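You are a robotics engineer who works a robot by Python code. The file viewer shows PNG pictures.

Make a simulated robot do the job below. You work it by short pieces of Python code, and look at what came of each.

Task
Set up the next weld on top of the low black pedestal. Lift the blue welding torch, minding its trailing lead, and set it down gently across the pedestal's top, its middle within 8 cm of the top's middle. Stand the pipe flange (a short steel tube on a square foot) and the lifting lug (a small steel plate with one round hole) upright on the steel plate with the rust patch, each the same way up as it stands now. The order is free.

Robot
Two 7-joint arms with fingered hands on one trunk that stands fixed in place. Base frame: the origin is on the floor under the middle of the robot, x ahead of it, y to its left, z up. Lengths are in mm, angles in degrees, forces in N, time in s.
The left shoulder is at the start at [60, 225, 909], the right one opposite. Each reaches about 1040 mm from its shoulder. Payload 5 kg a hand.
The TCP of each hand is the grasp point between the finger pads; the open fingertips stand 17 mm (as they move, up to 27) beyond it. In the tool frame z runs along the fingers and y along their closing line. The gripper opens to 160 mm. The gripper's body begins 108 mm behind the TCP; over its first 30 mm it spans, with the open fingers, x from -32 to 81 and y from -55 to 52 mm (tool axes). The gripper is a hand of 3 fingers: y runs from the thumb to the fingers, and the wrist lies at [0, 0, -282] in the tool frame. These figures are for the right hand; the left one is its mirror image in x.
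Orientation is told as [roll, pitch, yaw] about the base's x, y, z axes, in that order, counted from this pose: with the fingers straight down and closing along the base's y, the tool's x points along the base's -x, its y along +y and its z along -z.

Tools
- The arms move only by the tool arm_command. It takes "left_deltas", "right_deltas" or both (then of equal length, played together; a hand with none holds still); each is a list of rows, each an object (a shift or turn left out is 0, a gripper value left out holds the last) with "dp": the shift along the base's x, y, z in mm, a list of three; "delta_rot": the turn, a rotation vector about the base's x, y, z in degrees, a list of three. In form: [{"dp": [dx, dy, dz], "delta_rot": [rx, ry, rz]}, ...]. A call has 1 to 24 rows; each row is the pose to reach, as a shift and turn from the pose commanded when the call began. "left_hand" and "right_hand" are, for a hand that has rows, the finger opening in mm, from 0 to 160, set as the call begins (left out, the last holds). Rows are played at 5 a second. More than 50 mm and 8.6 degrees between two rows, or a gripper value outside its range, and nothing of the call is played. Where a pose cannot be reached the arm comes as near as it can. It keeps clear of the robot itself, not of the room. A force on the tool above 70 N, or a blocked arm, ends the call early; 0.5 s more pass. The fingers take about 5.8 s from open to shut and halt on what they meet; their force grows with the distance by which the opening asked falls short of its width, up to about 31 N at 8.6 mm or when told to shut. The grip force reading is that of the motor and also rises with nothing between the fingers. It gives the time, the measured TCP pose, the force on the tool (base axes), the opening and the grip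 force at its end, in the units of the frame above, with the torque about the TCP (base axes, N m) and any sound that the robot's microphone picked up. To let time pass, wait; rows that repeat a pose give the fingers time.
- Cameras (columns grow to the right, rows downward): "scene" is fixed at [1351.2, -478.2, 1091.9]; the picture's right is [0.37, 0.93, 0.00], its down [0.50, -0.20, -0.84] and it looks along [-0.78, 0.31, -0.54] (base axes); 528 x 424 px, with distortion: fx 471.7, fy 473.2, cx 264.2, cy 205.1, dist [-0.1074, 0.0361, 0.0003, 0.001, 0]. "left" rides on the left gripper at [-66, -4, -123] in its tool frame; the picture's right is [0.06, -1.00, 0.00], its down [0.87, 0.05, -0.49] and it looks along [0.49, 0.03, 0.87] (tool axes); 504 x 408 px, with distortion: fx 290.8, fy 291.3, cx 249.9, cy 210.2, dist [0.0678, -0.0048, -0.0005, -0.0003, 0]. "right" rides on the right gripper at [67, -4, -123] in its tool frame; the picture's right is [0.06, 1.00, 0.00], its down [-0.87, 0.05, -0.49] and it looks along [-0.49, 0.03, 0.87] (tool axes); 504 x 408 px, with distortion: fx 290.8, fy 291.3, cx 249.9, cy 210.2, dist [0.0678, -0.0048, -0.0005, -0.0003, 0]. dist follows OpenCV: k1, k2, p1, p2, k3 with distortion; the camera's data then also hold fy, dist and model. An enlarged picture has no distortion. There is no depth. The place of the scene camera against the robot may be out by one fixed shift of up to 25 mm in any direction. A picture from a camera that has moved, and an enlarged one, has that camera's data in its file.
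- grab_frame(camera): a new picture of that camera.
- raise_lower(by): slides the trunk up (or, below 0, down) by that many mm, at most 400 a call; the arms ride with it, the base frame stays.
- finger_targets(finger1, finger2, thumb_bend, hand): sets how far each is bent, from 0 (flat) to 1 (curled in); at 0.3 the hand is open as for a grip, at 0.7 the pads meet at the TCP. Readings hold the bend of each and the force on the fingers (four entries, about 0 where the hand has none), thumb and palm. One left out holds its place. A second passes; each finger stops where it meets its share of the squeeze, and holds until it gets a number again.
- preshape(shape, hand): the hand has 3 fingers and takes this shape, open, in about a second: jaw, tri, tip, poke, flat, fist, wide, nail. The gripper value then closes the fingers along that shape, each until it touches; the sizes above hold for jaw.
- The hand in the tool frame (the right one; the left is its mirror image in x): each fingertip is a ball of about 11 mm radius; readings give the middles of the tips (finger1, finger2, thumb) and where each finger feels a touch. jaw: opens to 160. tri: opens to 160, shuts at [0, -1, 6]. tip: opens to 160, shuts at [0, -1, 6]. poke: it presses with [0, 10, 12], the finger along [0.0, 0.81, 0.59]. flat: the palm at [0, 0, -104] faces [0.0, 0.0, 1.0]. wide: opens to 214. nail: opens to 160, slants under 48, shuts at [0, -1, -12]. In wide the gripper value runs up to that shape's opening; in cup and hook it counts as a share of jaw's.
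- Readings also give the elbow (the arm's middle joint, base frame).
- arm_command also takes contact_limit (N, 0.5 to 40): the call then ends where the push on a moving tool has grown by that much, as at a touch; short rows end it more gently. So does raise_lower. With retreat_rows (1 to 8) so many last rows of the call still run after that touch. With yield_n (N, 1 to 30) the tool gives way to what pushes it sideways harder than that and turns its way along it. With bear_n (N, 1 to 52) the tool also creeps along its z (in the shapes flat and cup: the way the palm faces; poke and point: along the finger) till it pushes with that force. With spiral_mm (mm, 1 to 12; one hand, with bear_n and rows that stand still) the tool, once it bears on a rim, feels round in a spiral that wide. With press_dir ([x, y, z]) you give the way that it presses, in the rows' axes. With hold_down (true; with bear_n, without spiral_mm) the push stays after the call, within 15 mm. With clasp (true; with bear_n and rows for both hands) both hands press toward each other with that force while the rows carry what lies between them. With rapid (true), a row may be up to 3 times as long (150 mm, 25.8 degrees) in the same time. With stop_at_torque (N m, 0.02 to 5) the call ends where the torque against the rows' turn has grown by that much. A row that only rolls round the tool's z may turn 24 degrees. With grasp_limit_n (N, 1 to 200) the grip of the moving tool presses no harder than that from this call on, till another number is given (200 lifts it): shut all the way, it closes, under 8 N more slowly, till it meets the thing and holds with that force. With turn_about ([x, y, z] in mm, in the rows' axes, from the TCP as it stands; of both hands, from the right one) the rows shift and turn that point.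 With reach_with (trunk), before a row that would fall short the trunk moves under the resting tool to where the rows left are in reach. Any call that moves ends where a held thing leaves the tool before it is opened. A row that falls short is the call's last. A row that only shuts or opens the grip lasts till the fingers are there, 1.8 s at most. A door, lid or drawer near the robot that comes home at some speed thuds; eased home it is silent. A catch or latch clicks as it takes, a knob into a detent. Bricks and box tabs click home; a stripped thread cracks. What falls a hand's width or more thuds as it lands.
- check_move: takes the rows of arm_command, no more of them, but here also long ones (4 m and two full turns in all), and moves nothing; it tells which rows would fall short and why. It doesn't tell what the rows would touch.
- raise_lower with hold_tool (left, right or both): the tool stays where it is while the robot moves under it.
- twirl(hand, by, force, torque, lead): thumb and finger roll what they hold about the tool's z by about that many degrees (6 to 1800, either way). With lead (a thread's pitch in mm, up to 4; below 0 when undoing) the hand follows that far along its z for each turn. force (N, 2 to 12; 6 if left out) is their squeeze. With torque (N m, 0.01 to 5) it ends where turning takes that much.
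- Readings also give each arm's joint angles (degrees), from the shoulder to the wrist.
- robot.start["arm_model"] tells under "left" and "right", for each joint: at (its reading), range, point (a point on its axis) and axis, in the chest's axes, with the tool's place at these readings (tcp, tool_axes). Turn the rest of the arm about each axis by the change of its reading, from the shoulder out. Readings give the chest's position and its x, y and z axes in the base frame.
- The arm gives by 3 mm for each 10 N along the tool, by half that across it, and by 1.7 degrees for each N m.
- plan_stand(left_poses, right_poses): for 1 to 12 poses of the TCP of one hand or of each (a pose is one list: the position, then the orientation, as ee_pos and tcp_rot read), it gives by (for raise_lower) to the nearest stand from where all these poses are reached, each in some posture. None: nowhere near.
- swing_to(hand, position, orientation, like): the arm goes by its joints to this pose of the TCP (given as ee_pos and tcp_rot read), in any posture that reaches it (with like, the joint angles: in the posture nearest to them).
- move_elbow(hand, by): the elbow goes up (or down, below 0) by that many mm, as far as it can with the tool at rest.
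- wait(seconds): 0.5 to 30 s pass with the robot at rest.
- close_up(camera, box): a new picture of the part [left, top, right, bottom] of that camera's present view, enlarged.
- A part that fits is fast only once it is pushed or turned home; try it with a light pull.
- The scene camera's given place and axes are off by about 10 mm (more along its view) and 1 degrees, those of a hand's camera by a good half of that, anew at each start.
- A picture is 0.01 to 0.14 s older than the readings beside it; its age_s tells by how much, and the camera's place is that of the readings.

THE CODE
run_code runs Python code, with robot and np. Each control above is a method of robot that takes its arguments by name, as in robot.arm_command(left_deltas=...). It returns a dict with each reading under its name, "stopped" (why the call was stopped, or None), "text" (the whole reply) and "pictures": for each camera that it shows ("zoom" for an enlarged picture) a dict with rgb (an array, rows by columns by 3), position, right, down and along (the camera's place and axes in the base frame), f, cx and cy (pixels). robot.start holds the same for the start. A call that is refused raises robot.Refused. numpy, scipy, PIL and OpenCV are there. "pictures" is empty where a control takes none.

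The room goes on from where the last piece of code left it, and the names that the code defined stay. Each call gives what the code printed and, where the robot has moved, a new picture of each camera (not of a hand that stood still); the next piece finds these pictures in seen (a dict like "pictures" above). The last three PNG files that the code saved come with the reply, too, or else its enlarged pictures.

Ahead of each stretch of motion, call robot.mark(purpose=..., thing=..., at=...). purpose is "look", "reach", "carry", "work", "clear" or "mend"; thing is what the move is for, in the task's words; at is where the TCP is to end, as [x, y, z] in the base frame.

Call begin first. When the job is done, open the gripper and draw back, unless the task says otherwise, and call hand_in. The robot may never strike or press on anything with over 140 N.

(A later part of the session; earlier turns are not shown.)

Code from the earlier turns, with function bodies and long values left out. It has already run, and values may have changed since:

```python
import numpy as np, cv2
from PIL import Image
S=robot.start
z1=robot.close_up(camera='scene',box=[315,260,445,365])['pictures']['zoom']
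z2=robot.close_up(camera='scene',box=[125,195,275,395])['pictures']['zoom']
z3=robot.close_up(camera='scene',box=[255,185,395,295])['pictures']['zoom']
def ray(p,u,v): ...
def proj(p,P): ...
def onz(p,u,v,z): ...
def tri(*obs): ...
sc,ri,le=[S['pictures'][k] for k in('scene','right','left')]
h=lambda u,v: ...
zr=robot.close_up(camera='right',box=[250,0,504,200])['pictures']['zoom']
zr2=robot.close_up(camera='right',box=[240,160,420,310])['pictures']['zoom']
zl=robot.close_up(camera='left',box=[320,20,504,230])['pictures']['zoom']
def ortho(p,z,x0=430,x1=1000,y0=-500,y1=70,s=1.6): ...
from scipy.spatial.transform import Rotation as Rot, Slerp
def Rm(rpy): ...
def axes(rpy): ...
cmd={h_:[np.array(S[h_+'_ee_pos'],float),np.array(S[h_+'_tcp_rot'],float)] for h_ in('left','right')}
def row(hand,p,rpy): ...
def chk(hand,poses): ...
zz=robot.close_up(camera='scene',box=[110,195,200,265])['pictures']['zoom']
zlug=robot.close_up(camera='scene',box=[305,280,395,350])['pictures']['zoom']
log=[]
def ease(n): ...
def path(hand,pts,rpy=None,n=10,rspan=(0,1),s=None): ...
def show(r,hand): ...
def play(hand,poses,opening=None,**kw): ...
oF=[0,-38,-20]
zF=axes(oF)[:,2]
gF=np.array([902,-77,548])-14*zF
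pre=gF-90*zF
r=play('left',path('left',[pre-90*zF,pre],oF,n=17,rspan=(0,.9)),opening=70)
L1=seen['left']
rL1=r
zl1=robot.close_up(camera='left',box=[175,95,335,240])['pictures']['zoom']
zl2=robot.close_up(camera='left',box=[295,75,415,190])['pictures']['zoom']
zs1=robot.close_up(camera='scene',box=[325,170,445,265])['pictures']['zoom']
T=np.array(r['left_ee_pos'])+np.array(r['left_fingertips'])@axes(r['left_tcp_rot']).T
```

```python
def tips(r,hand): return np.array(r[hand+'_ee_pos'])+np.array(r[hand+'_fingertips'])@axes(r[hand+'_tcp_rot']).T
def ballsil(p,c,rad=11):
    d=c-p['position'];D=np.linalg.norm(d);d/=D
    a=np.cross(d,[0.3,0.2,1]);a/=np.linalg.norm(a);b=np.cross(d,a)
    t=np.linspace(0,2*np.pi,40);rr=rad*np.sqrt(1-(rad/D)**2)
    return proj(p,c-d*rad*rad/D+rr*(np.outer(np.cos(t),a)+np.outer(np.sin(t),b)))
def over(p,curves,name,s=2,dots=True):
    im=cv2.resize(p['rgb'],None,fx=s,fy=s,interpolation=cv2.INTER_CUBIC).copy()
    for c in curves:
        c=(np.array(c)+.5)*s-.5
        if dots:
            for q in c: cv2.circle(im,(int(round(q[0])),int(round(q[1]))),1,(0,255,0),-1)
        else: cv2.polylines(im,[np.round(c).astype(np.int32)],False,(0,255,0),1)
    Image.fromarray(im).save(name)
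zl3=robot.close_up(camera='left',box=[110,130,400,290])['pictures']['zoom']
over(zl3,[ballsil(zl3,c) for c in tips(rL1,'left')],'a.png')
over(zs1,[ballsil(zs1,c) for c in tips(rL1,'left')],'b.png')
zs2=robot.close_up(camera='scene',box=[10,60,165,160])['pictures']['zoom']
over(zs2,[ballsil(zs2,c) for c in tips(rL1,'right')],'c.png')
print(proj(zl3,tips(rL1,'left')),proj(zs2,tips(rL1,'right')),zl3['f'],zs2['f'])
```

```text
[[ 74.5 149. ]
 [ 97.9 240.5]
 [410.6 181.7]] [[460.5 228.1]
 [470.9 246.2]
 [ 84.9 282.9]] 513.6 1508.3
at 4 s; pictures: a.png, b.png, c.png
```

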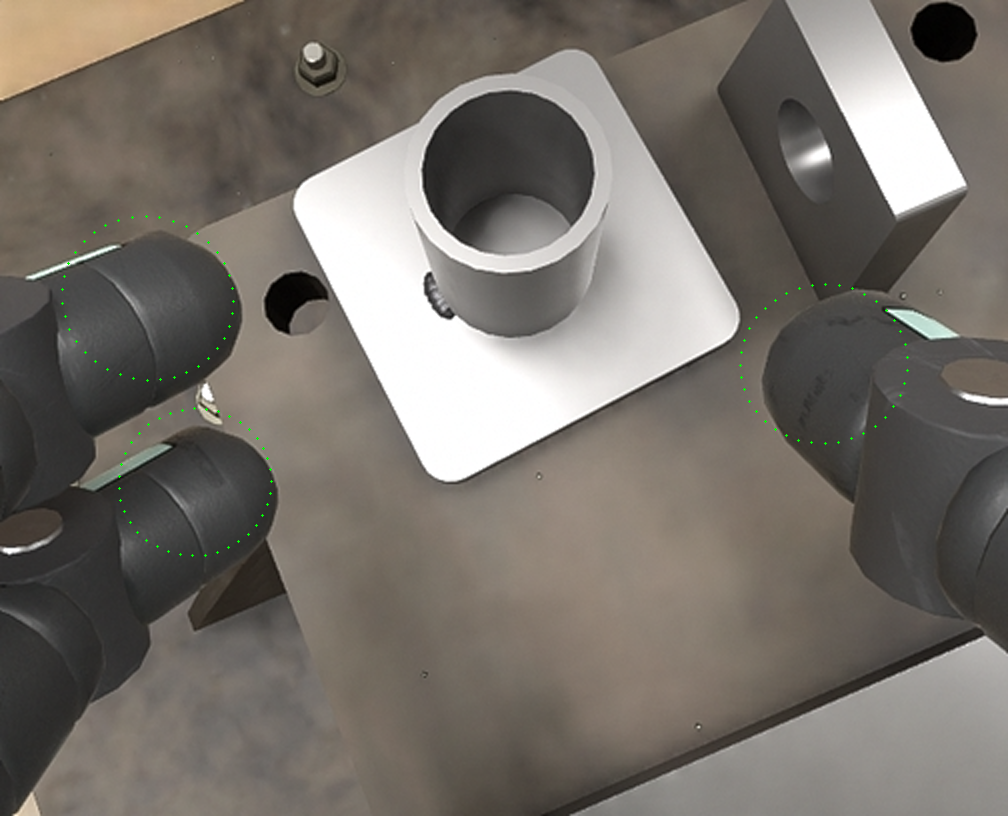

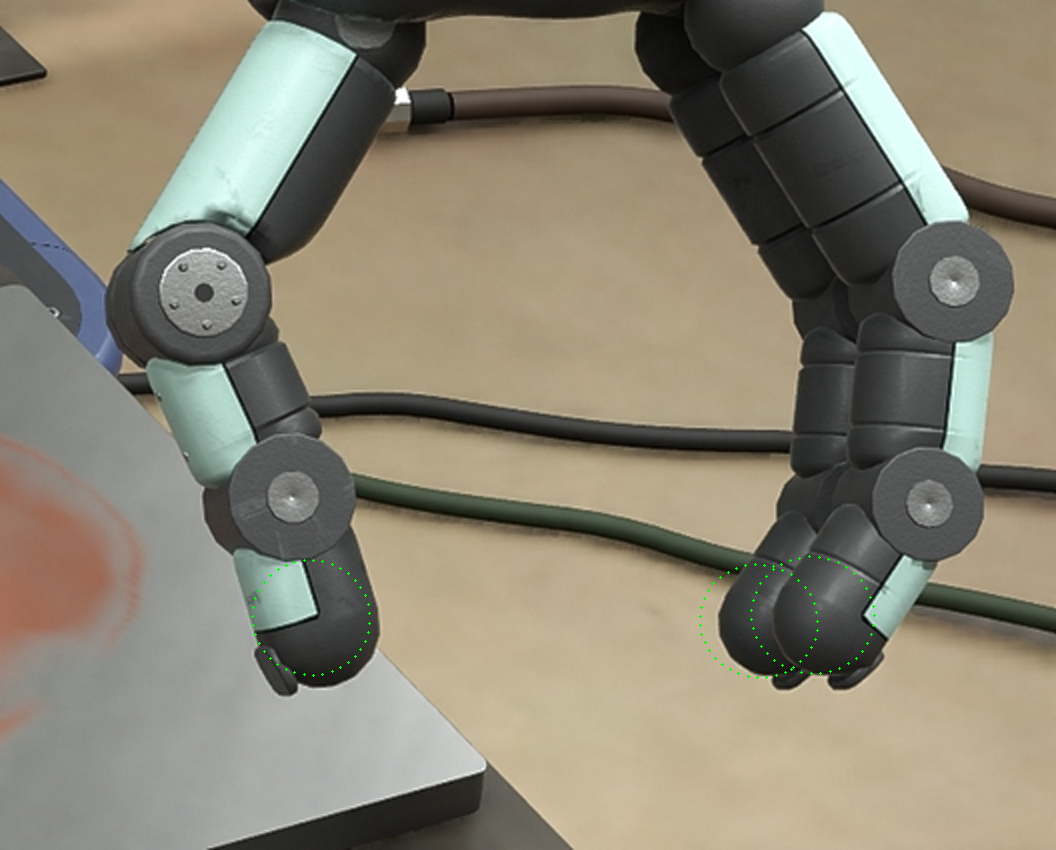

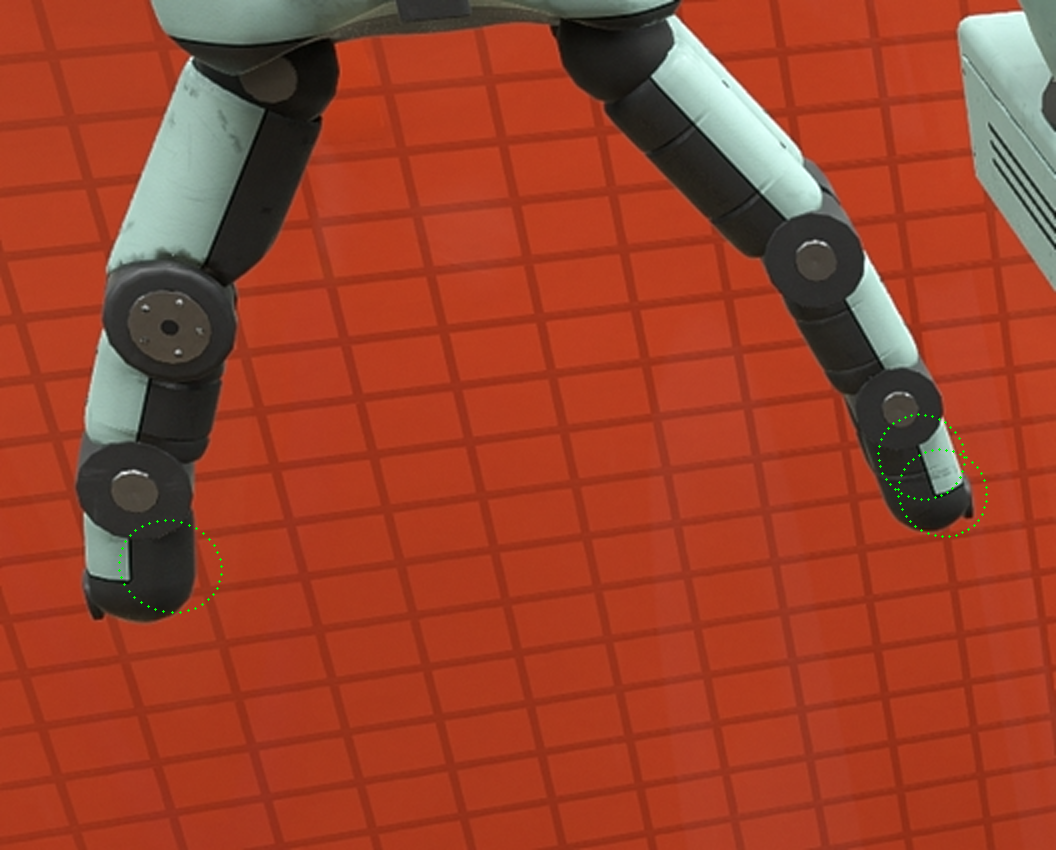

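```python
from scipy.optimize import least_squares
def corr(p,c):
    A=np.stack([p['right'],p['down'],p['along']],1)
    q=dict(p);q['position']=np.array(p['position'])+A@c[:3]
    B=A@Rot.from_rotvec(c[3:],degrees=True).as_matrix()
    q['right'],q['down'],q['along']=B.T
    return q
OBS=[];FIX=[]
def ob(name,cam,p,uv,sig):OBS.append((name,cam,p,np.array(uv,float),sig))
for n,a,b in [('A',(308,488),(619,136)),('B',(481,448),(916,151)),('C',(408,775),(554,566)),('D',(640,698),(751,578))]:
    ob(n,0,sc,h(*a),.6);ob(n,2,ri,h(*b),.6)
ob('A',0,zz,(261,292),1.5);ob('C',0,z2,(274,405),1);ob('B',0,z2,(352,60),1)
ob('A',2,zr,(121,135),1);ob('B',2,zr,(413,157),1);ob('C',2,zr2,(111,335),1);ob('D',2,zr2,(376,349),1)
ob('s1',0,zz,(419,290),1.5);ob('s1',2,zr,(182.5,258.5),1);ob('s2',0,z2,(283,171.5),1);ob('s2',2,zr2,(270.5,127),1)
ob('tube',0,z1,(307,118),1.5);ob('tube',1,zl1,(255.5,134),1.5)
ob('E',0,z1,(414,220),1.5);ob('E',1,zl1,(85,239),1.5)
ob('D',0,z1,(23,352),1);ob('D',1,zl2,(347.5,94.5),1.5)
for n,a,b in [('l1',(317,193),(179,54)),('l2',(266,210),(253,26)),('l3',(216,64),(298,286)),('l4',(164,78),(371,256)),('l5',(309,365),(115,153))]:
    ob(n,0,zlug,a,2.5);ob(n,1,zl2,b,2.5)
ob('P2',0,z3,(474,275),2);ob('P2',1,L1,(235,344),1.2);ob('P2',1,zl,(259,49),1.5)
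ob('P1',0,z3,(274,67),2);ob('P1',1,zl,(216,361),1.5)
ob('P3',0,z3,(217,350),2);ob('P3',1,L1,(404,273),2.5)
for P,uv in zip(tips(rL1,'left'),[(160,308),(208,494),(846,374)]):FIX.append((P,1,zl3,np.array(h(*uv)),4))
for P,uv in zip(tips(rL1,'left'),[(827,622),(771,624),(320,627)]):FIX.append((P,0,zs1,np.array(h(*uv)),3))
for P,uv in zip(tips(rL1,'right')[1:],[(930,492),(143,572)]):FIX.append((P,0,zs2,np.array(h(*uv)),3))
def BA(extra=None):
    names=sorted({o[0] for o in OBS})
    X0=np.array([tri(*[(o[2],*o[3]) for o in OBS if o[0]==n])[0] for n in names])
    def f(x):
        c=x[:18].reshape(3,6);X=dict(zip(names,x[18:].reshape(-1,3)));res=[]
        for n,k,p,uv,s in OBS:res+=list((proj(corr(p,c[k]),X[n])[0]-uv)/s)
        for P,k,p,uv,s in FIX:res+=list((proj(corr(p,c[k]),P)[0]-uv)/s)
        res+=list(c[0]/[10,10,15,.7,.7,.7])+list(c[1]/[3.5,3.5,4,.4,.4,.4])+list(c[2]/[3.5,3.5,4,.4,.4,.4])
        zs=np.array([X[n][2] for n in 'ABCDE']);res+=list((zs-zs.mean())/.3)
        res+=[(X['l5'][2]-zs.mean()-.5)/.7,(X['P1'][2]-X['P2'][2])/.3,(X['P3'][2]-X['P2'][2])/.3]
        if extra:res+=extra(X)
        return np.array(res)
    s=least_squares(f,np.r_[np.zeros(18),X0.ravel()],loss='soft_l1')
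    c=s.x[:18].reshape(3,6);X=dict(zip(names,s.x[18:].reshape(-1,3)))
    print('rms',np.sqrt(np.mean(s.fun**2)),'max',np.abs(s.fun).max());print(np.round(c,2).tolist())
    for n in names:print(n,X[n])
    return c,X
CC,XX=BA()
zc=corr(zl1,CC[1]);zt=XX['tube'][2];Z=np.mean([XX[n][2] for n in 'ABCDE'])
print('tube rim', [onz(zc,u,v,zt) for u,v in[(172,134),(339,134),(255,54),(255,214)]])
print('foot',[onz(zc,u,v,Z+7) for u,v in[(77,148),(200,390),(448,262),(315,27)]])
print('plate',[onz(corr(z3,CC[0]),u,v,XX['P2'][2]) for u,v in [(47,118),(274,67),(474,275),(217,350)]])
```

```text
rms 0.3394973275151324 max 1.3345134119972553
[[-4.27, -4.04, 9.55, -0.18, 0.3, 0.28], [-2.23, -1.07, 2.22, 0.22, -0.17, -0.08], [4.67, -2.26, 0.82, 0.31, 0.23, -0.39]]
A [ 537.9 -401.2  500. ]
B [ 537.5 -210.8  500. ]
C [ 909.9 -400.7  500. ]
D [ 909.7 -210.   500. ]
E [909.7 -19.6 500. ]
P1 [544.8   0.6 512.6]
P2 [764.5  -0.7 512.6]
P3 [ 764.7 -150.4  512.6]
l1 [ 912.2 -146.6  559.5]
l2 [ 911.9 -163.   559.5]
l3 [ 857.3 -146.6  559. ]
l4 [ 857.  -162.8  558.9]
l5 [ 919.7 -146.8  500.4]
s1 [ 604.6 -356.1  534.8]
s2 [ 718.5 -336.1  535.1]
tube [895.5 -76.5 567.2]
tube rim [array([904. , -57.3, 567.2]), array([887.1, -95.7, 567.2]), array([915.2, -84.8, 567.2]), array([876.5, -68.3, 567.2])]
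foot [array([937.3, -29.1, 507. ]), array([847.7, -36. , 507. ]), array([ 854.3, -123.9,  507. ]), array([ 944.3, -117.6,  507. ])]
plate [array([ 544.7, -150. ,  512.6]), array([545.2,   0.8, 512.6]), array([763.1,  -0.4, 512.6]), array([ 765.1, -150.3,  512.6])]
at 4 s; pictures: none, as the robot has not moved
```

```python
gF=np.array([895.5,-76.5,546])-5.5*zF-0.6*axes(oF)[:,1]
robot.mark(purpose='reach',thing='pipe flange',at=[float(v) for v in gF])
r=play('left',path('left',[gF],oF,n=7))
if r['stopped'] is None:
    r=play('left',[(gF,oF)],opening=0)
    print(r['text'])
```

```text
t 5.8 stopped None
  ee_pos [892.6, -74.9, 550.0]
  tcp_rot [0.1, -38.0, -20.2]
  contact_force [0.2, -0.6, -0.3]
  wrist_torque [0.0, 0.01, -0.01]
  opening 69.8
  gripper_force 0.0
  finger forces [0.0, 0.0, 0.0, 0.0, 0.0, 0.0]
  fingertips [[-15.2, 44.9, 5.8], [14.8, 44.7, 6.2], [-0.2, -46.6, 4.4]]
  joint angles [-18.0, 85.4, -7.7, 46.6, -30.6, 20.1, 100.3]
  elbow [446.9, 111.5, 945.6]
 * left joints allow a turn about the tool's z of [290.0, -130.0]
  chest [1.4, -0.2, 908.7]
t 7.8 stopped None
  ee_pos [892.4, -75.3, 549.8]
  tcp_rot [0.1, -37.9, -20.3]
  contact_force [0.7, -1.9, 0.3]
  wrist_torque [0.07, 0.03, 0.0]
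  opening 31.5
  gripper_force 30.7
  finger forces [12.7, 14.5, 0.1, 0.0, 28.6, 0.0]
  fingertips [[-15.4, 25.4, 5.4], [15.8, 25.6, 5.9], [-0.4, -26.7, 5.1]]
  joint angles [-18.0, 85.3, -7.8, 46.7, -30.6, 20.1, 100.4]
  elbow [442.8, 110.9, 943.1]
 * left_mean force [0.33, -0.19, 0.02]
 * left_touch [[-12.0, 19.8, 2.1], [12.1, 20.1, 6.8], [0.9, -18.9, 4.8]]
 * right_mean force [0.11, 0.14, 0.02]
 * left joints allow a turn about the tool's z of [290.0, -130.0]
  chest [1.5, -0.2, 908.7]
time_s: 7.8
left_ee_pos: [892.4, -75.3, 549.8]
left_tcp_rot: [0.1, -37.9, -20.3]
left_contact_force: [0.7, -1.9, 0.3]
left_mean force: [0.33, -0.19, 0.02]
left_wrist_torque: [0.07, 0.03, 0.0]
left_opening: 31.5
left_gripper_force: 30.7
left_shape: jaw
left_bend: [0.62, 0.62, 0.62]
left_finger forces: [12.7, 14.5, 0.1, 0.0, 28.6, 0.0]
left_fingertips: [[-15.4, 25.4, 5.4], [15.8, 25.6, 5.9], [-0.4, -26.7, 5.1]]
left_touch: [[-12.0, 19.8, 2.1], [12.1, 20.1, 6.8], [0.9, -18.9, 4.8]]
left_joint angles: [-18.0, 85.3, -7.8, 46.7, -30.6, 20.1, 100.4]
left_elbow: [442.8, 110.9, 943.1]
right_ee_pos: [586.2, -480.1, 803.6]
right_tcp_rot: [0.0, 0.0, 0.0]
right_contact_force: [-0.9, -0.4, -0.5]
right_mean force: [0.11, 0.14, 0.02]
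right_wrist_torque: [0.01, -0.01, -0.04]
right_opening: 159.9
right_gripper_force: 0.0
right_shape: jaw
right_bend: [0.3, 0.3, 0.3]
right_finger forces: [0.0, 0.0, 0.1, 0.1, 0.0, 0.0]
right_fingertips: [[14.5, 90.2, 7.6], [-14.9, 90.7, 6.8], [0.3, -91.4, 4.1]]
right_joint angles: [13.7, 26.2, -7.2, 85.2, -38.3, 74.1, -123.4]
right_elbow: [262.7, -395.6, 1213.2]
left joints allow a turn about the tool's z of: [290.0, -130.0]
trunk travel left (down, up): [-297.0, 293.0]
chest position: [1.5, -0.2, 908.7]
chest axes: [[1.0, -0.0003, -0.0002], [0.0003, 1.0, 0.0002], [0.0002, -0.0002, 1.0]]
at 8 s; pictures: scene, left
```

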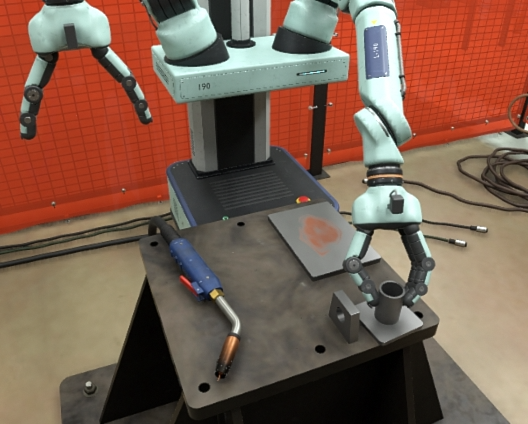

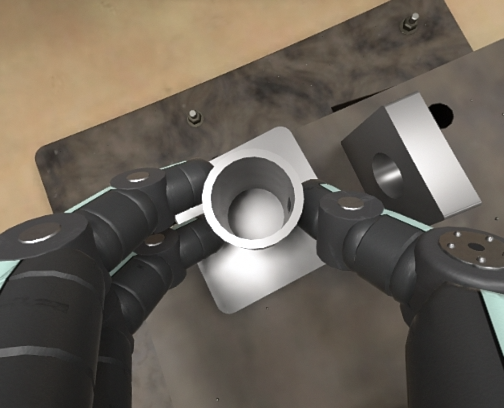

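```python
Lg=seen['left']
oP=[0,-38,-24]   # turn by -4 so that the foot lies square on the plate
plF=np.array([607,-72,558.3])-5.5*axes(oP)[:,2]
robot.mark(purpose='carry',thing='pipe flange',at=[float(v) for v in plF])
r=play('left',path('left',[gF+[0,0,30],gF+[-12,1,45]],n=5))
Ll=robot.grab_frame(camera='left')['pictures']['left']
zq=robot.close_up(camera='scene',box=[315,235,445,355])['pictures']['zoom']
```

```text
t 9.3 stopped None
  ee_pos [881.0, -75.4, 595.8]
  tcp_rot [-0.1, -38.1, -20.3]
  contact_force [0.1, -0.5, -6.2]
  wrist_torque [0.03, 0.08, 0.02]
  opening 30.9
  gripper_force 31.4
  finger forces [13.5, 15.9, 0.1, 0.0, 28.4, 0.0]
  fingertips [[-15.4, 25.4, 5.4], [14.5, 27.2, 5.9], [-0.4, -26.7, 5.1]]
  joint angles [-19.8, 78.2, -7.5, 55.1, -34.4, 19.4, 105.0]
  elbow [438.7, 115.2, 996.2]
 * left_touch [[-10.7, 21.3, 3.1], [12.7, 20.0, 7.6], [0.8, -17.3, 5.3]]
 * left joints allow a turn about the tool's z of [290.0, -130.0]
  chest [1.9, -0.2, 908.3]
at 9 s; pictures: scene, left, 029_zoom.png
```

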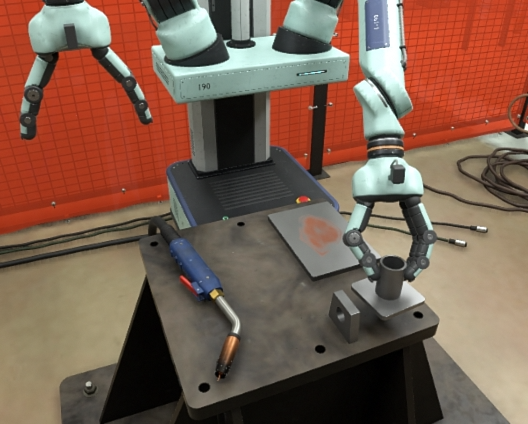

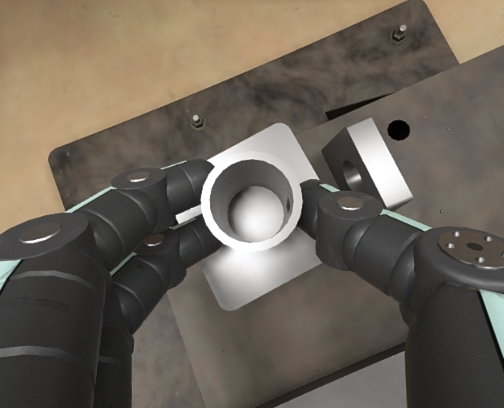

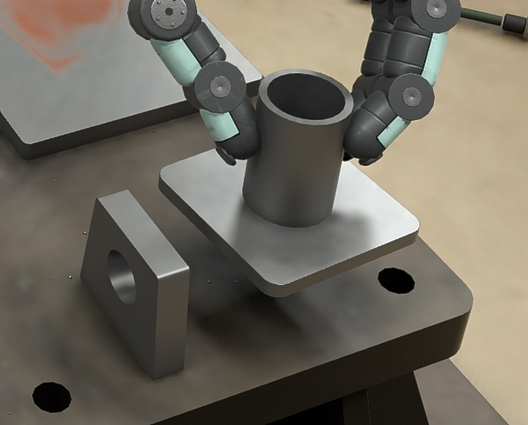

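```python
p0=cmd['left'][0]
r=play('left',path('left',[p0+[-90,0,10],plF+[5,0,60],plF+[0,0,9]],oP,n=13))
if r['stopped'] is None and r['left_contact_force'][2]<-4:
    r=play('left',[(plF+[0,0,d],oP) for d in (6,3.5,1.5,0,-1.5,-3)],contact_limit=6)
zq=robot.close_up(camera='scene',box=[255,160,395,290])['pictures']['zoom']
```

```text
t 12.4 stopped None
  ee_pos [603.5, -70.3, 571.1]
  tcp_rot [-0.2, -38.1, -24.0]
  contact_force [0.1, -0.2, -7.4]
  wrist_torque [-0.03, 0.02, 0.01]
  opening 31.3
  gripper_force 31.2
  finger forces [13.8, 16.5, 0.0, 0.0, 29.3, 0.0]
  fingertips [[-15.4, 25.4, 5.4], [14.5, 27.2, 5.9], [-0.4, -26.7, 5.1]]
  joint angles [-53.8, 68.8, -34.5, 117.4, -5.7, -31.8, 128.4]
  elbow [306.5, -14.1, 1120.4]
 * left_touch [[-11.0, 21.1, 3.2], [12.4, 19.9, 7.8], [0.1, -18.3, 4.0]]
 * left joints allow a turn about the tool's z of [120.0, -170.0]
  chest [1.6, -0.2, 909.1]
t 14.3 stopped stopped in row 6 (left hand): the force on the tool changed by as much as was asked; the commanded pose now lies on the row's line, as far along as the tool got
  ee_pos [602.8, -70.4, 562.3]
  tcp_rot [0.0, -38.0, -24.2]
  contact_force [0.5, 0.8, -4.3]
  wrist_torque [0.11, 0.12, -0.05]
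  opening 31.4
  gripper_force 31.0
  finger forces [15.1, 18.6, 0.0, 0.1, 30.0, 0.0]
  fingertips [[-15.4, 25.4, 5.4], [14.5, 27.2, 5.9], [-0.4, -26.7, 5.1]]
  joint angles [-53.4, 70.0, -34.2, 117.0, -4.9, -32.3, 128.0]
  elbow [309.4, -17.8, 1112.9]
 * left_touch [[-10.2, 20.7, 3.5], [13.2, 20.2, 8.6], [-0.1, -17.9, 4.6]]
 * left joints allow a turn about the tool's z of [120.0, -170.0]
 * stopped in row 6 (left hand) the force on the tool changed by as much as was asked; the commanded pose now lies on the row's line, as far along as the tool got
  chest [1.6, -0.2, 909.0]
at 14 s; pictures: scene, left, 033_zoom.png
```

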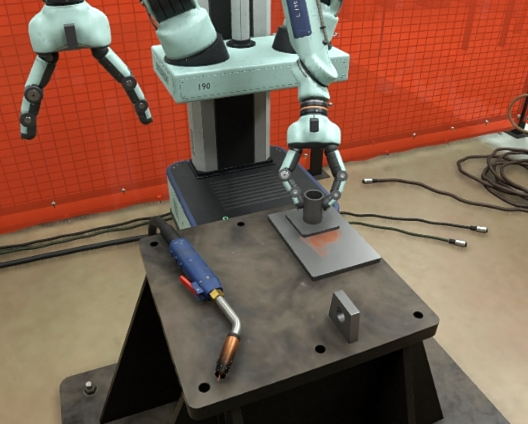

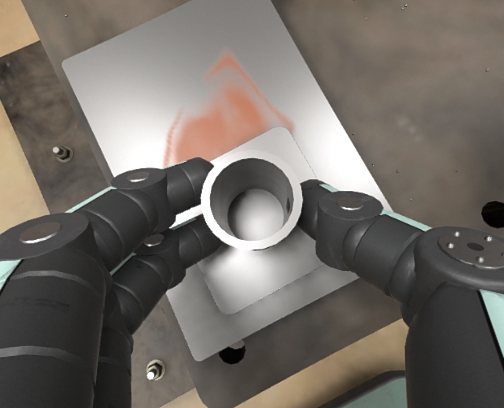

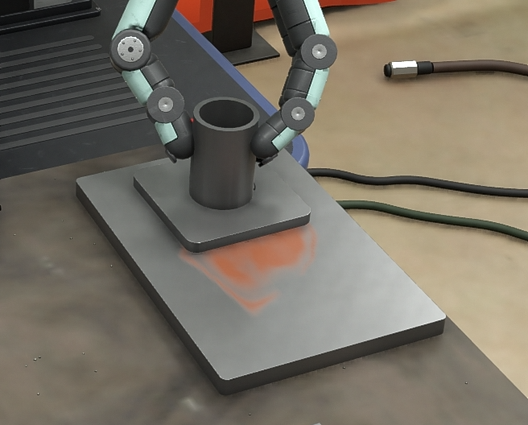

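```python
p0,o0=cmd['left'];zP=axes(oP)[:,2]
restL=np.array([510,120,770.]);oL=[0,-20,-24]
ps=path('left',[p0-70*zP+[0,0,20],p0-130*zP+[0,20,70],restL],oL,n=12,rspan=(.2,1))
chk('left',ps)
robot.mark(purpose='clear',thing='pipe flange',at=[float(v) for v in restL])
r=play('left',[(p0,o0)],opening=72)
if r['left_opening']>62:
    r=play('left',ps)
zq=robot.close_up(camera='scene',box=[255,160,395,290])['pictures']['zoom']
```

```text
left every row is in reach
left fingertips at the last pose, as now bent (base frame): [[536.0, 137.0, 769.0], [511.0, 150.0, 759.0], [502.0, 95.0, 765.0]]
t 15.9 stopped None
  ee_pos [603.9, -71.2, 562.1]
  tcp_rot [-0.1, -37.9, -24.1]
  contact_force [0.3, -0.1, 0.0]
  wrist_torque [-0.03, 0.01, 0.03]
  opening 71.0
  gripper_force 0.0
  finger forces [0.1, 0.1, 0.0, 0.0, 0.0, 0.1]
  fingertips [[-13.9, 46.2, 6.4], [14.9, 46.5, 5.7], [0.0, -46.9, 4.8]]
  joint angles [-53.3, 70.1, -34.2, 116.8, -4.8, -32.4, 128.0]
  elbow [312.3, -16.6, 1112.2]
 * left_mean force [-0.19, 0.2, -0.62]
 * right_mean force [-0.04, -0.28, 0.11]
 * left joints allow a turn about the tool's z of [120.0, -170.0]
  chest [1.4, -0.2, 909.1]
t 18.6 stopped None
  ee_pos [511.0, 118.8, 770.5]
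  tcp_rot [-0.1, -20.0, -24.0]
  contact_force [-0.7, -0.4, -0.8]
  wrist_torque [-0.01, 0.0, 0.0]
  opening 70.9
  gripper_force 0.1
  finger forces [0.0, 0.0, 0.1, 0.0, 0.1, 0.1]
  fingertips [[-13.9, 46.2, 6.4], [14.9, 46.5, 5.7], [0.0, -46.9, 4.8]]
  joint angles [-36.5, 18.4, -23.4, 130.3, -30.5, 22.6, 94.7]
  elbow [197.4, 273.6, 1286.8]
 * left joints allow a turn about the tool's z of [290.0, -230.0]
  chest [-0.4, 0.8, 909.9]
at 19 s; pictures: scene, left, 038_zoom.png
```

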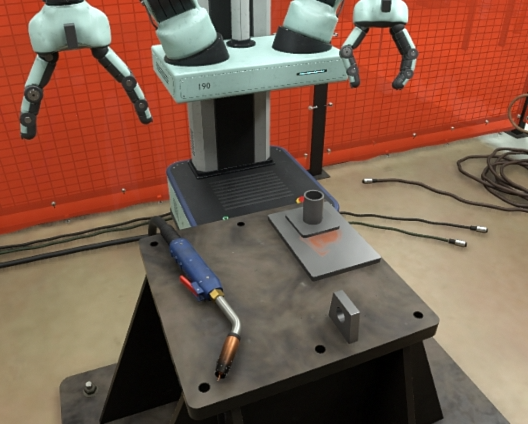

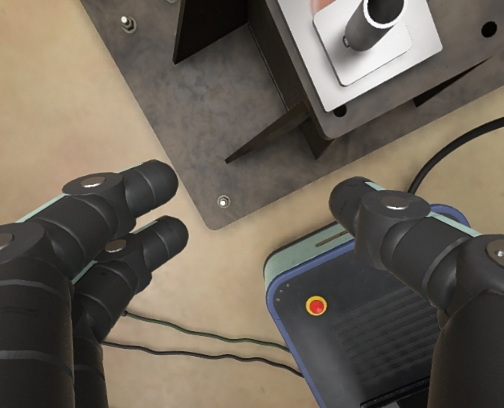

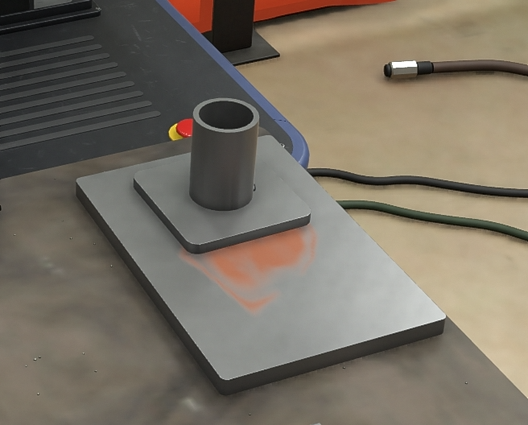

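```python
L2=seen['left']
def ony(p,u,v,y):
    o,r_=ray(p,u,v);return o+r_*(y-o[1])/r_[1]
a=corr(zlug,CC[0]);b=corr(zl2,CC[1])
def fitc(P):
    P=np.array(P)[:,[0,2]];A=np.c_[2*P,np.ones(len(P))];s=np.linalg.lstsq(A,(P**2).sum(1),rcond=None)[0];return s[:2],np.sqrt(s[2]+s[0]**2+s[1]**2)
print(fitc([ony(a,u,v,-163) for u,v in[(192,164),(182,183),(190,222),(206,248),(220,255),(230,235),(222,197),(207,172)]]))
print(fitc([ony(b,u,v,-146.6) for u,v in[(189,162),(177,182),(186,226),(205,259),(224,270),(235,249),(226,206),(207,173)]]))
for t in (14,16,18,20):
    o=[0,-t,0];z=axes(o)[:,2];g=np.array([884.6,-154.8,550])-5.5*z
    print(t,g);chk('right',[(g-80*z,o),(g,o),(g+[-10,0,40],o)])
print([onz(corr(L2,CC[1]),u,v,10) for u,v in[(413,190),(425,168),(450,146)]])
print('base',[onz(corr(le,CC[1]),*h(u,v),zz_) for zz_ in (250,300) for u,v in[(475,520),(803,520),(640,492)]])
```

```text
(array([885.2, 534.1]), np.float64(13.12013068895884))
(array([884.7, 534. ]), np.float64(12.828536050558084))
14 [ 883.3 -154.8  555.3]
right every row is in reach
right fingertips at the last pose, as now bent (base frame): [[860.0, -64.0, 584.0], [889.0, -64.0, 592.0], [873.0, -246.0, 590.0]]
16 [ 883.1 -154.8  555.3]
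right every row is in reach
right fingertips at the last pose, as now bent (base frame): [[860.0, -64.0, 584.0], [889.0, -64.0, 592.0], [873.0, -246.0, 590.0]]
18 [ 882.9 -154.8  555.2]
right every row is in reach
right fingertips at the last pose, as now bent (base frame): [[860.0, -64.0, 583.0], [889.0, -64.0, 593.0], [873.0, -246.0, 590.0]]
20 [ 882.7 -154.8  555.2]
right every row is in reach
right fingertips at the last pose, as now bent (base frame): [[860.0, -64.0, 583.0], [888.0, -64.0, 593.0], [873.0, -246.0, 590.0]]
[array([ 241.1, -269.9,   10. ]), array([ 285.9, -324.1,   10. ]), array([ 312.4, -407.3,   10. ])]
base [array([238.8, 232.7, 250. ]), array([ 213.1, -238.2,  250. ]), array([275. ,  -5.1, 250. ]), array([278.6, 227.3, 300. ]), array([ 254.9, -208.7,  300. ]), array([312.2,   7.1, 300. ])]
at 19 s; pictures: scene
```

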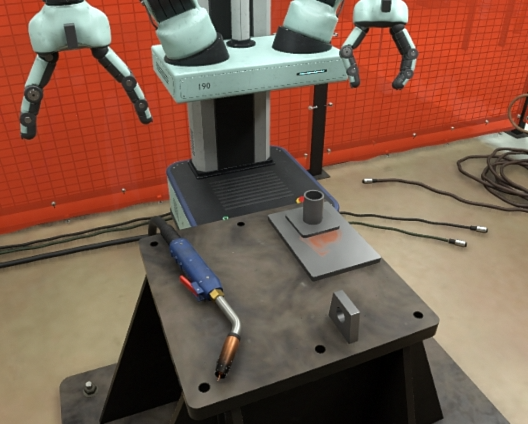

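```python
oG=[0,-17,0];zG=axes(oG)[:,2];gG=np.array([884.8,-154.6,551])-5.3*zG
pre=gG-60*zG
robot.mark(purpose='reach',thing='lifting lug',at=[float(v) for v in gG])
r=play('right',path('right',[pre-110*zG,pre],oG,n=20,rspan=(0,.9)),opening=46)
rR1=r
zr3=robot.close_up(camera='right',box=[150,130,370,320])['pictures']['zoom']
zs3=robot.close_up(camera='scene',box=[280,235,410,350])['pictures']['zoom']
a=corr(zr3,CC[2]);b=corr(zs3,CC[0])
LP=[XX[k] for k in('l1','l2','l3','l4','l5')]
over(a,[ballsil(a,c) for c in tips(r,'right')]+[proj(a,LP)],'a.png')
over(b,[ballsil(b,c) for c in tips(r,'right')]+[proj(b,LP)],'b.png')
```

```text
t 23.0 stopped None
  ee_pos [866.3, -153.2, 613.3]
  tcp_rot [-0.1, -16.7, -0.3]
  contact_force [0.0, 0.6, -0.4]
  wrist_torque [-0.03, 0.05, -0.01]
  opening 45.0
  gripper_force 0.1
  finger forces [0.0, 0.0, 0.0, 0.1, 0.1, 0.0]
  fingertips [[14.7, 33.4, 6.0], [-14.5, 32.9, 5.2], [-0.2, -35.8, 5.1]]
  joint angles [-6.0, 72.8, -3.9, 45.3, -38.2, 56.7, -89.1]
  elbow [452.3, -216.7, 998.1]
 * right joints allow a turn about the tool's z of [290.0, -90.0]
  chest [-0.3, 0.8, 909.9]
at 23 s; pictures: scene, right, a.png, b.png
```

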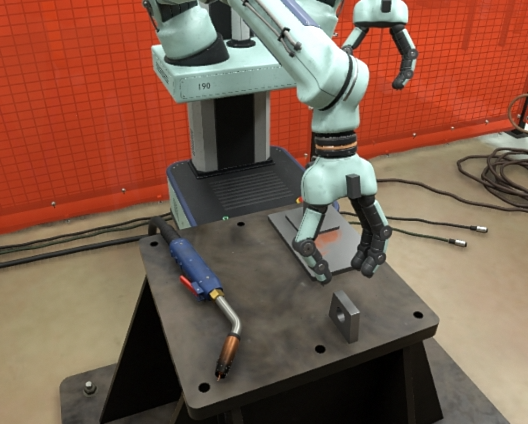

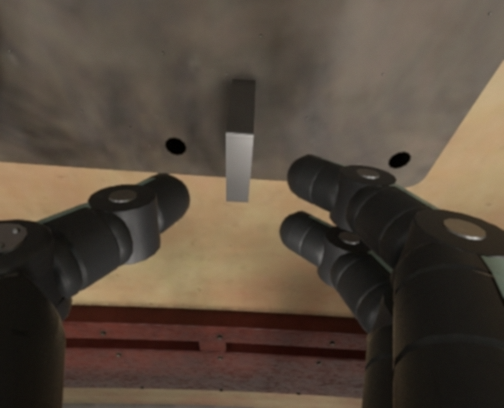

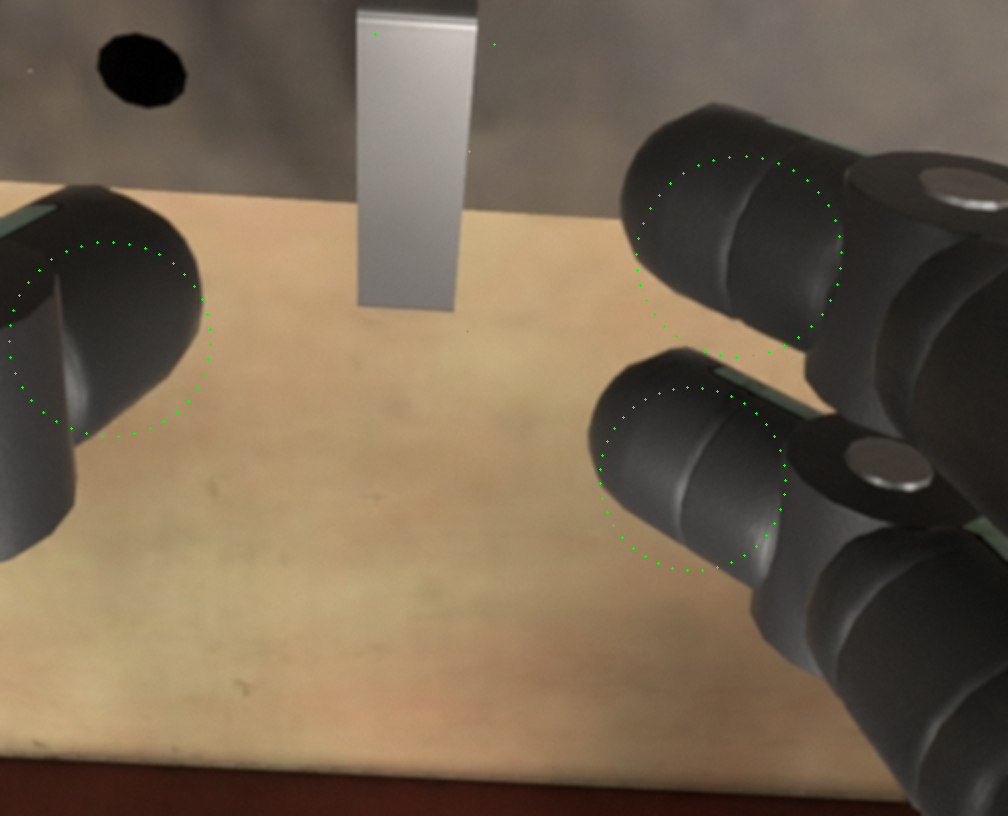

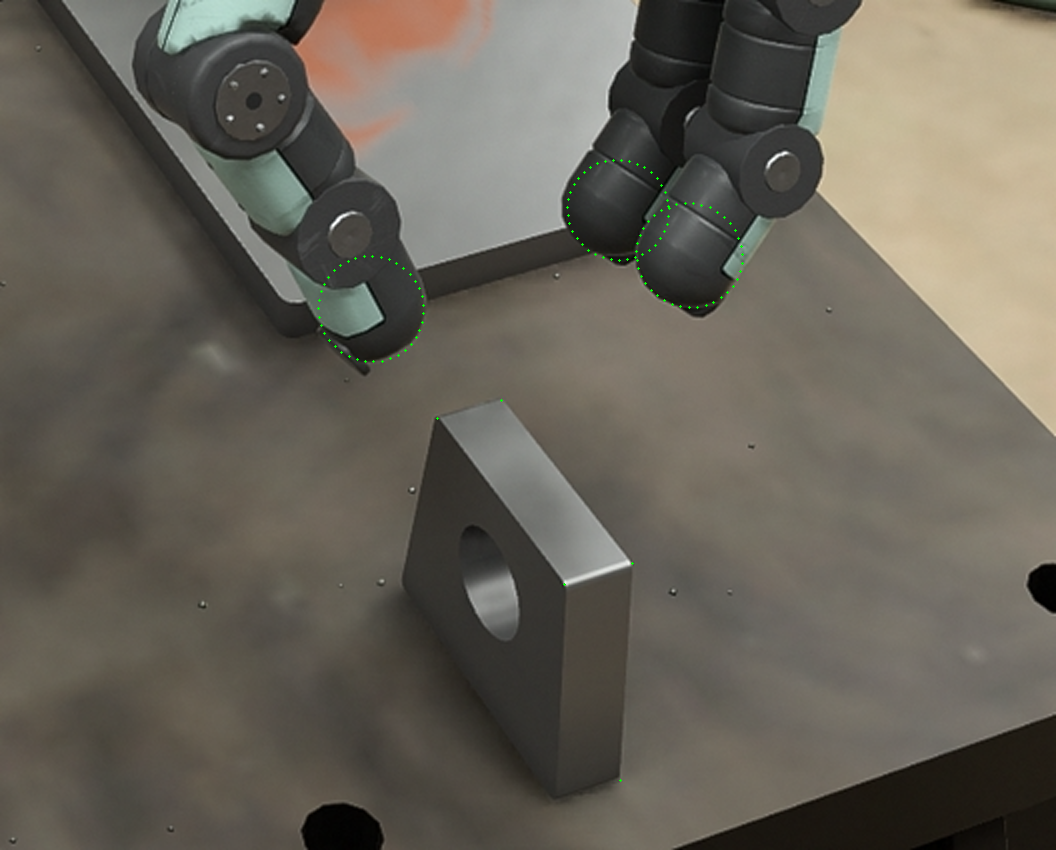

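```python
for n,uv in [('l1',(454,311)),('l2',(358,305)),('l3',(477,20)),('l4',(357,13)),('D',(142,70))]: ob(n,2,zr3,h(*uv),2)
ob('E',2,seen['right'],(399.5,160),.7)
for P,uv in zip(tips(rR1,'right'),[(719,208),(678,440),(100,290)]):FIX.append((P,2,zr3,np.array(h(*uv)),4))
for P,uv in zip(tips(rR1,'right'),[(614,206),(688,255),(373,307)]):FIX.append((P,0,zs3,np.array(h(*uv)),2.5))
CC,XX=BA()
print(tips(rR1,'right'),cmd['right'])
```

```text
rms 0.4562171721272392 max 2.0261353397368977
[[-5.95, -3.51, 10.41, -0.16, 0.44, 0.23], [-2.42, -1.68, 1.43, 0.25, -0.09, -0.17], [7.09, 3.28, 1.26, 0.64, -0.0, -0.53]]
A [ 540.4 -400.6  501.1]
B [ 539.9 -210.5  501.1]
C [ 910.9 -400.4  501.1]
D [ 910.4 -210.4  501. ]
E [910.  -19.9 501. ]
P1 [546.6   0.4 513.6]
P2 [765.4  -1.  513.6]
P3 [ 765.7 -150.6  513.6]
l1 [ 912.8 -147.   560.3]
l2 [ 912.6 -163.3  560.4]
l3 [ 858.1 -147.1  559.9]
l4 [ 858.  -163.3  560.1]
l5 [ 920.3 -147.2  501.5]
s1 [ 607.2 -355.8  536.4]
s2 [ 720.6 -335.9  536.8]
tube [896.1 -76.9 567.9]
[[ 854.1 -119.7  603.3]
 [ 881.9 -120.4  612.4]
 [ 867.8 -189.   608.5]] [array([ 865.7, -154.6,  613.4]), array([  0., -17.,  -0.])]
at 23 s; pictures: none, as the robot has not moved
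```

```python
gG=np.array([884.8,-155.6,551])-5.3*zG
robot.mark(purpose='reach',thing='lifting lug',at=[float(v) for v in gG])
r=play('right',path('right',[gG],oG,n=6))
T=tips(r,'right');print(T)
if r['stopped'] is None and abs(T[2,2]-551)<1.8 and abs((T[:2,1].mean()+T[2,1])/2+155.6)<2:
    r=play('right',[(gG,oG)],opening=0,grasp_limit_n=22)
    print(tips(r,'right'))
zs4=robot.close_up(camera='scene',box=[290,255,400,350])['pictures']['zoom']
```

```text
t 24.6 stopped None
  ee_pos [880.2, -154.7, 552.2]
  tcp_rot [-0.1, -16.7, -0.3]
  contact_force [0.5, 0.4, -0.9]
  wrist_torque [0.0, 0.02, -0.01]
  opening 45.0
  gripper_force 0.0
  finger forces [0.0, 0.1, 0.1, 0.0, 0.0, 0.1]
  fingertips [[14.7, 33.4, 6.0], [-14.5, 32.9, 5.2], [-0.2, -35.8, 5.1]]
  joint angles [-3.7, 83.2, -3.4, 31.8, -38.1, 59.4, -93.0]
  elbow [460.5, -207.1, 925.5]
 * right joints allow a turn about the tool's z of [280.0, -80.0]
  chest [-0.4, 0.8, 909.9]
[[ 868.  -121.2  542.2]
 [ 895.8 -121.9  551.3]
 [ 881.7 -190.5  547.4]]
at 25 s; pictures: scene, right, 050_zoom.png
```

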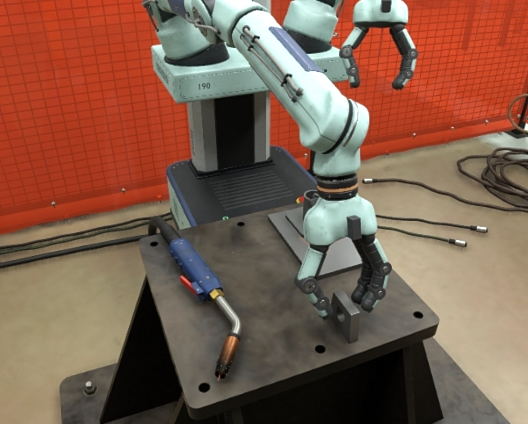

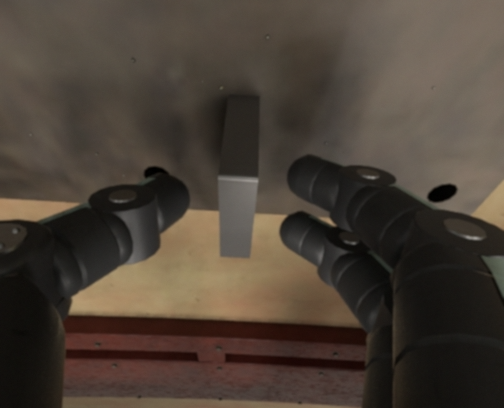

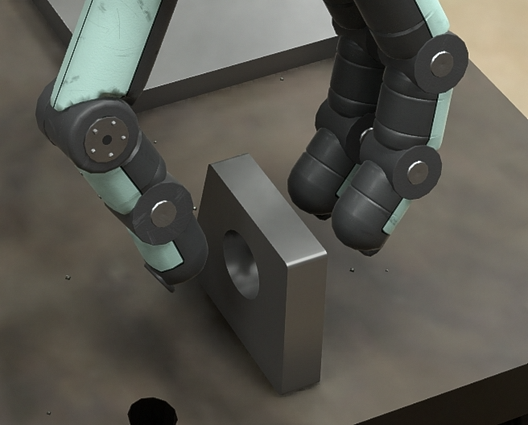

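```python
g=robot.grab_frame(camera='right');print(g['text'])
print(g['pictures']['right']['position']-zr3['position']+np.array(rR1['right_ee_pos']))
print(r['text'])
chk('right',[(gG,oG)])
```

```text
taken
[ 883.8 -154.5  555.9]
time_s: 24.6
left_ee_pos: [511.2, 118.6, 770.2]
left_tcp_rot: [-0.2, -19.9, -24.0]
left_contact_force: [-1.0, 1.2, -0.6]
left_wrist_torque: [0.02, -0.02, 0.0]
left_opening: 70.9
left_gripper_force: 0.0
left_shape: jaw
left_bend: [0.52, 0.52, 0.52]
left_finger forces: [0.0, 0.0, 0.1, 0.1, 0.0, 0.0]
left_fingertips: [[-13.9, 46.2, 6.4], [14.9, 46.5, 5.7], [0.0, -46.9, 4.8]]
left_joint angles: [-36.6, 18.5, -23.4, 130.2, -30.5, 22.6, 94.8]
left_elbow: [201.3, 270.8, 1286.1]
right_ee_pos: [880.2, -154.7, 552.2]
right_tcp_rot: [-0.1, -16.7, -0.3]
right_contact_force: [0.5, 0.4, -0.9]
right_wrist_torque: [0.0, 0.02, -0.01]
right_opening: 45.0
right_gripper_force: 0.0
right_shape: jaw
right_bend: [0.59, 0.59, 0.59]
right_finger forces: [0.0, 0.1, 0.1, 0.0, 0.0, 0.1]
right_fingertips: [[14.7, 33.4, 6.0], [-14.5, 32.9, 5.2], [-0.2, -35.8, 5.1]]
right_joint angles: [-3.7, 83.2, -3.4, 31.8, -38.1, 59.4, -93.0]
right_elbow: [460.5, -207.1, 925.5]
right joints allow a turn about the tool's z of: [280.0, -80.0]
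trunk travel left (down, up): [-298.0, 292.0]
chest position: [-0.4, 0.8, 909.9]
chest axes: [[1.0, 0.0, -0.0002], [0.0, 1.0, 0.0], [0.0002, 0.0, 1.0]]
right every row is in reach
right fingertips at the last pose, as now bent (base frame): [[870.0, -122.0, 545.0], [898.0, -122.0, 554.0], [884.0, -190.0, 551.0]]
at 25 s; pictures: scene
```

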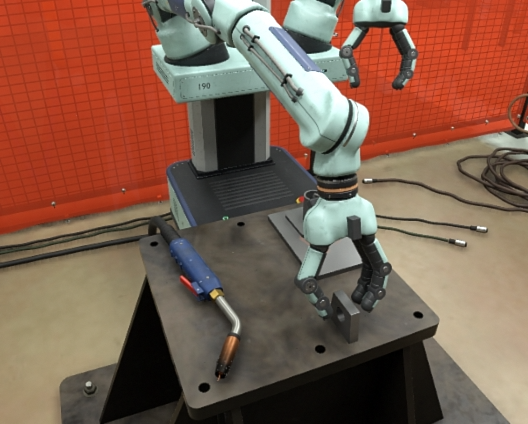

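```python
r=play('right',[(gG,oG)],opening=0,grasp_limit_n=22);rG=r
print(tips(r,'right'))
Rg=robot.grab_frame(camera='right')['pictures']['right']
zs4=robot.close_up(camera='scene',box=[290,255,400,350])['pictures']['zoom']
plG=gG+np.array([712-885.4,-78+155.2,12.3])
ff=r['right_finger forces']
if r['stopped'] is None and 10<r['right_opening']<19 and min(ff[0],ff[1],ff[4])>5:
    robot.mark(purpose='carry',thing='lifting lug',at=[float(v) for v in plG])
    r=play('right',path('right',[gG+[0,0,28],gG+[-12,5,42]],n=5))
    zs5=robot.close_up(camera='scene',box=[285,225,405,345])['pictures']['zoom']
```

```text
t 26.8 stopped None
  ee_pos [880.3, -154.4, 552.1]
  tcp_rot [0.0, -16.7, -0.3]
  contact_force [0.0, 0.2, 0.0]
  wrist_torque [0.03, 0.03, -0.01]
  opening 12.0
  gripper_force 22.4
  finger forces [9.8, 9.7, 0.0, 0.0, 19.4, 0.0]
  fingertips [[14.8, 15.7, 5.7], [-15.2, 16.0, 5.7], [0.0, -17.0, 4.8]]
  joint angles [-3.7, 83.2, -3.4, 31.9, -38.1, 59.3, -92.9]
  elbow [460.5, -207.1, 925.5]
 * left_mean force [0.02, -0.12, -0.11]
 * right_mean force [0.05, 0.05, 0.36]
 * right_touch [[15.3, 7.6, 5.6], [-14.7, 7.1, 6.3], [0.1, -8.7, 4.4]]
 * right joints allow a turn about the tool's z of [280.0, -80.0]
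  chest [-0.3, 0.8, 909.9]
[[ 867.8 -138.6  542.4]
 [ 896.6 -138.5  551. ]
 [ 881.6 -171.4  547.5]]
t 28.0 stopped None
  ee_pos [869.9, -148.7, 596.3]
  tcp_rot [-0.1, -16.8, -0.2]
  contact_force [0.1, 0.5, -3.3]
  wrist_torque [0.02, 0.0, -0.02]
  opening 11.8
  gripper_force 21.6
  finger forces [9.5, 9.4, 0.0, 0.0, 18.8, 0.1]
  fingertips [[14.8, 15.7, 5.7], [-15.2, 16.0, 5.7], [0.0, -17.0, 4.8]]
  joint angles [-5.7, 75.6, -3.9, 41.9, -38.1, 57.1, -89.7]
  elbow [456.2, -209.9, 982.9]
 * right_touch [[14.2, 8.3, 5.8], [-14.8, 7.2, 5.5], [0.1, -7.8, 3.8]]
 * right joints allow a turn about the tool's z of [290.0, -90.0]
  chest [-0.3, 0.8, 909.9]
at 28 s; pictures: scene, right, 057_zoom.png, 059_zoom.png
```

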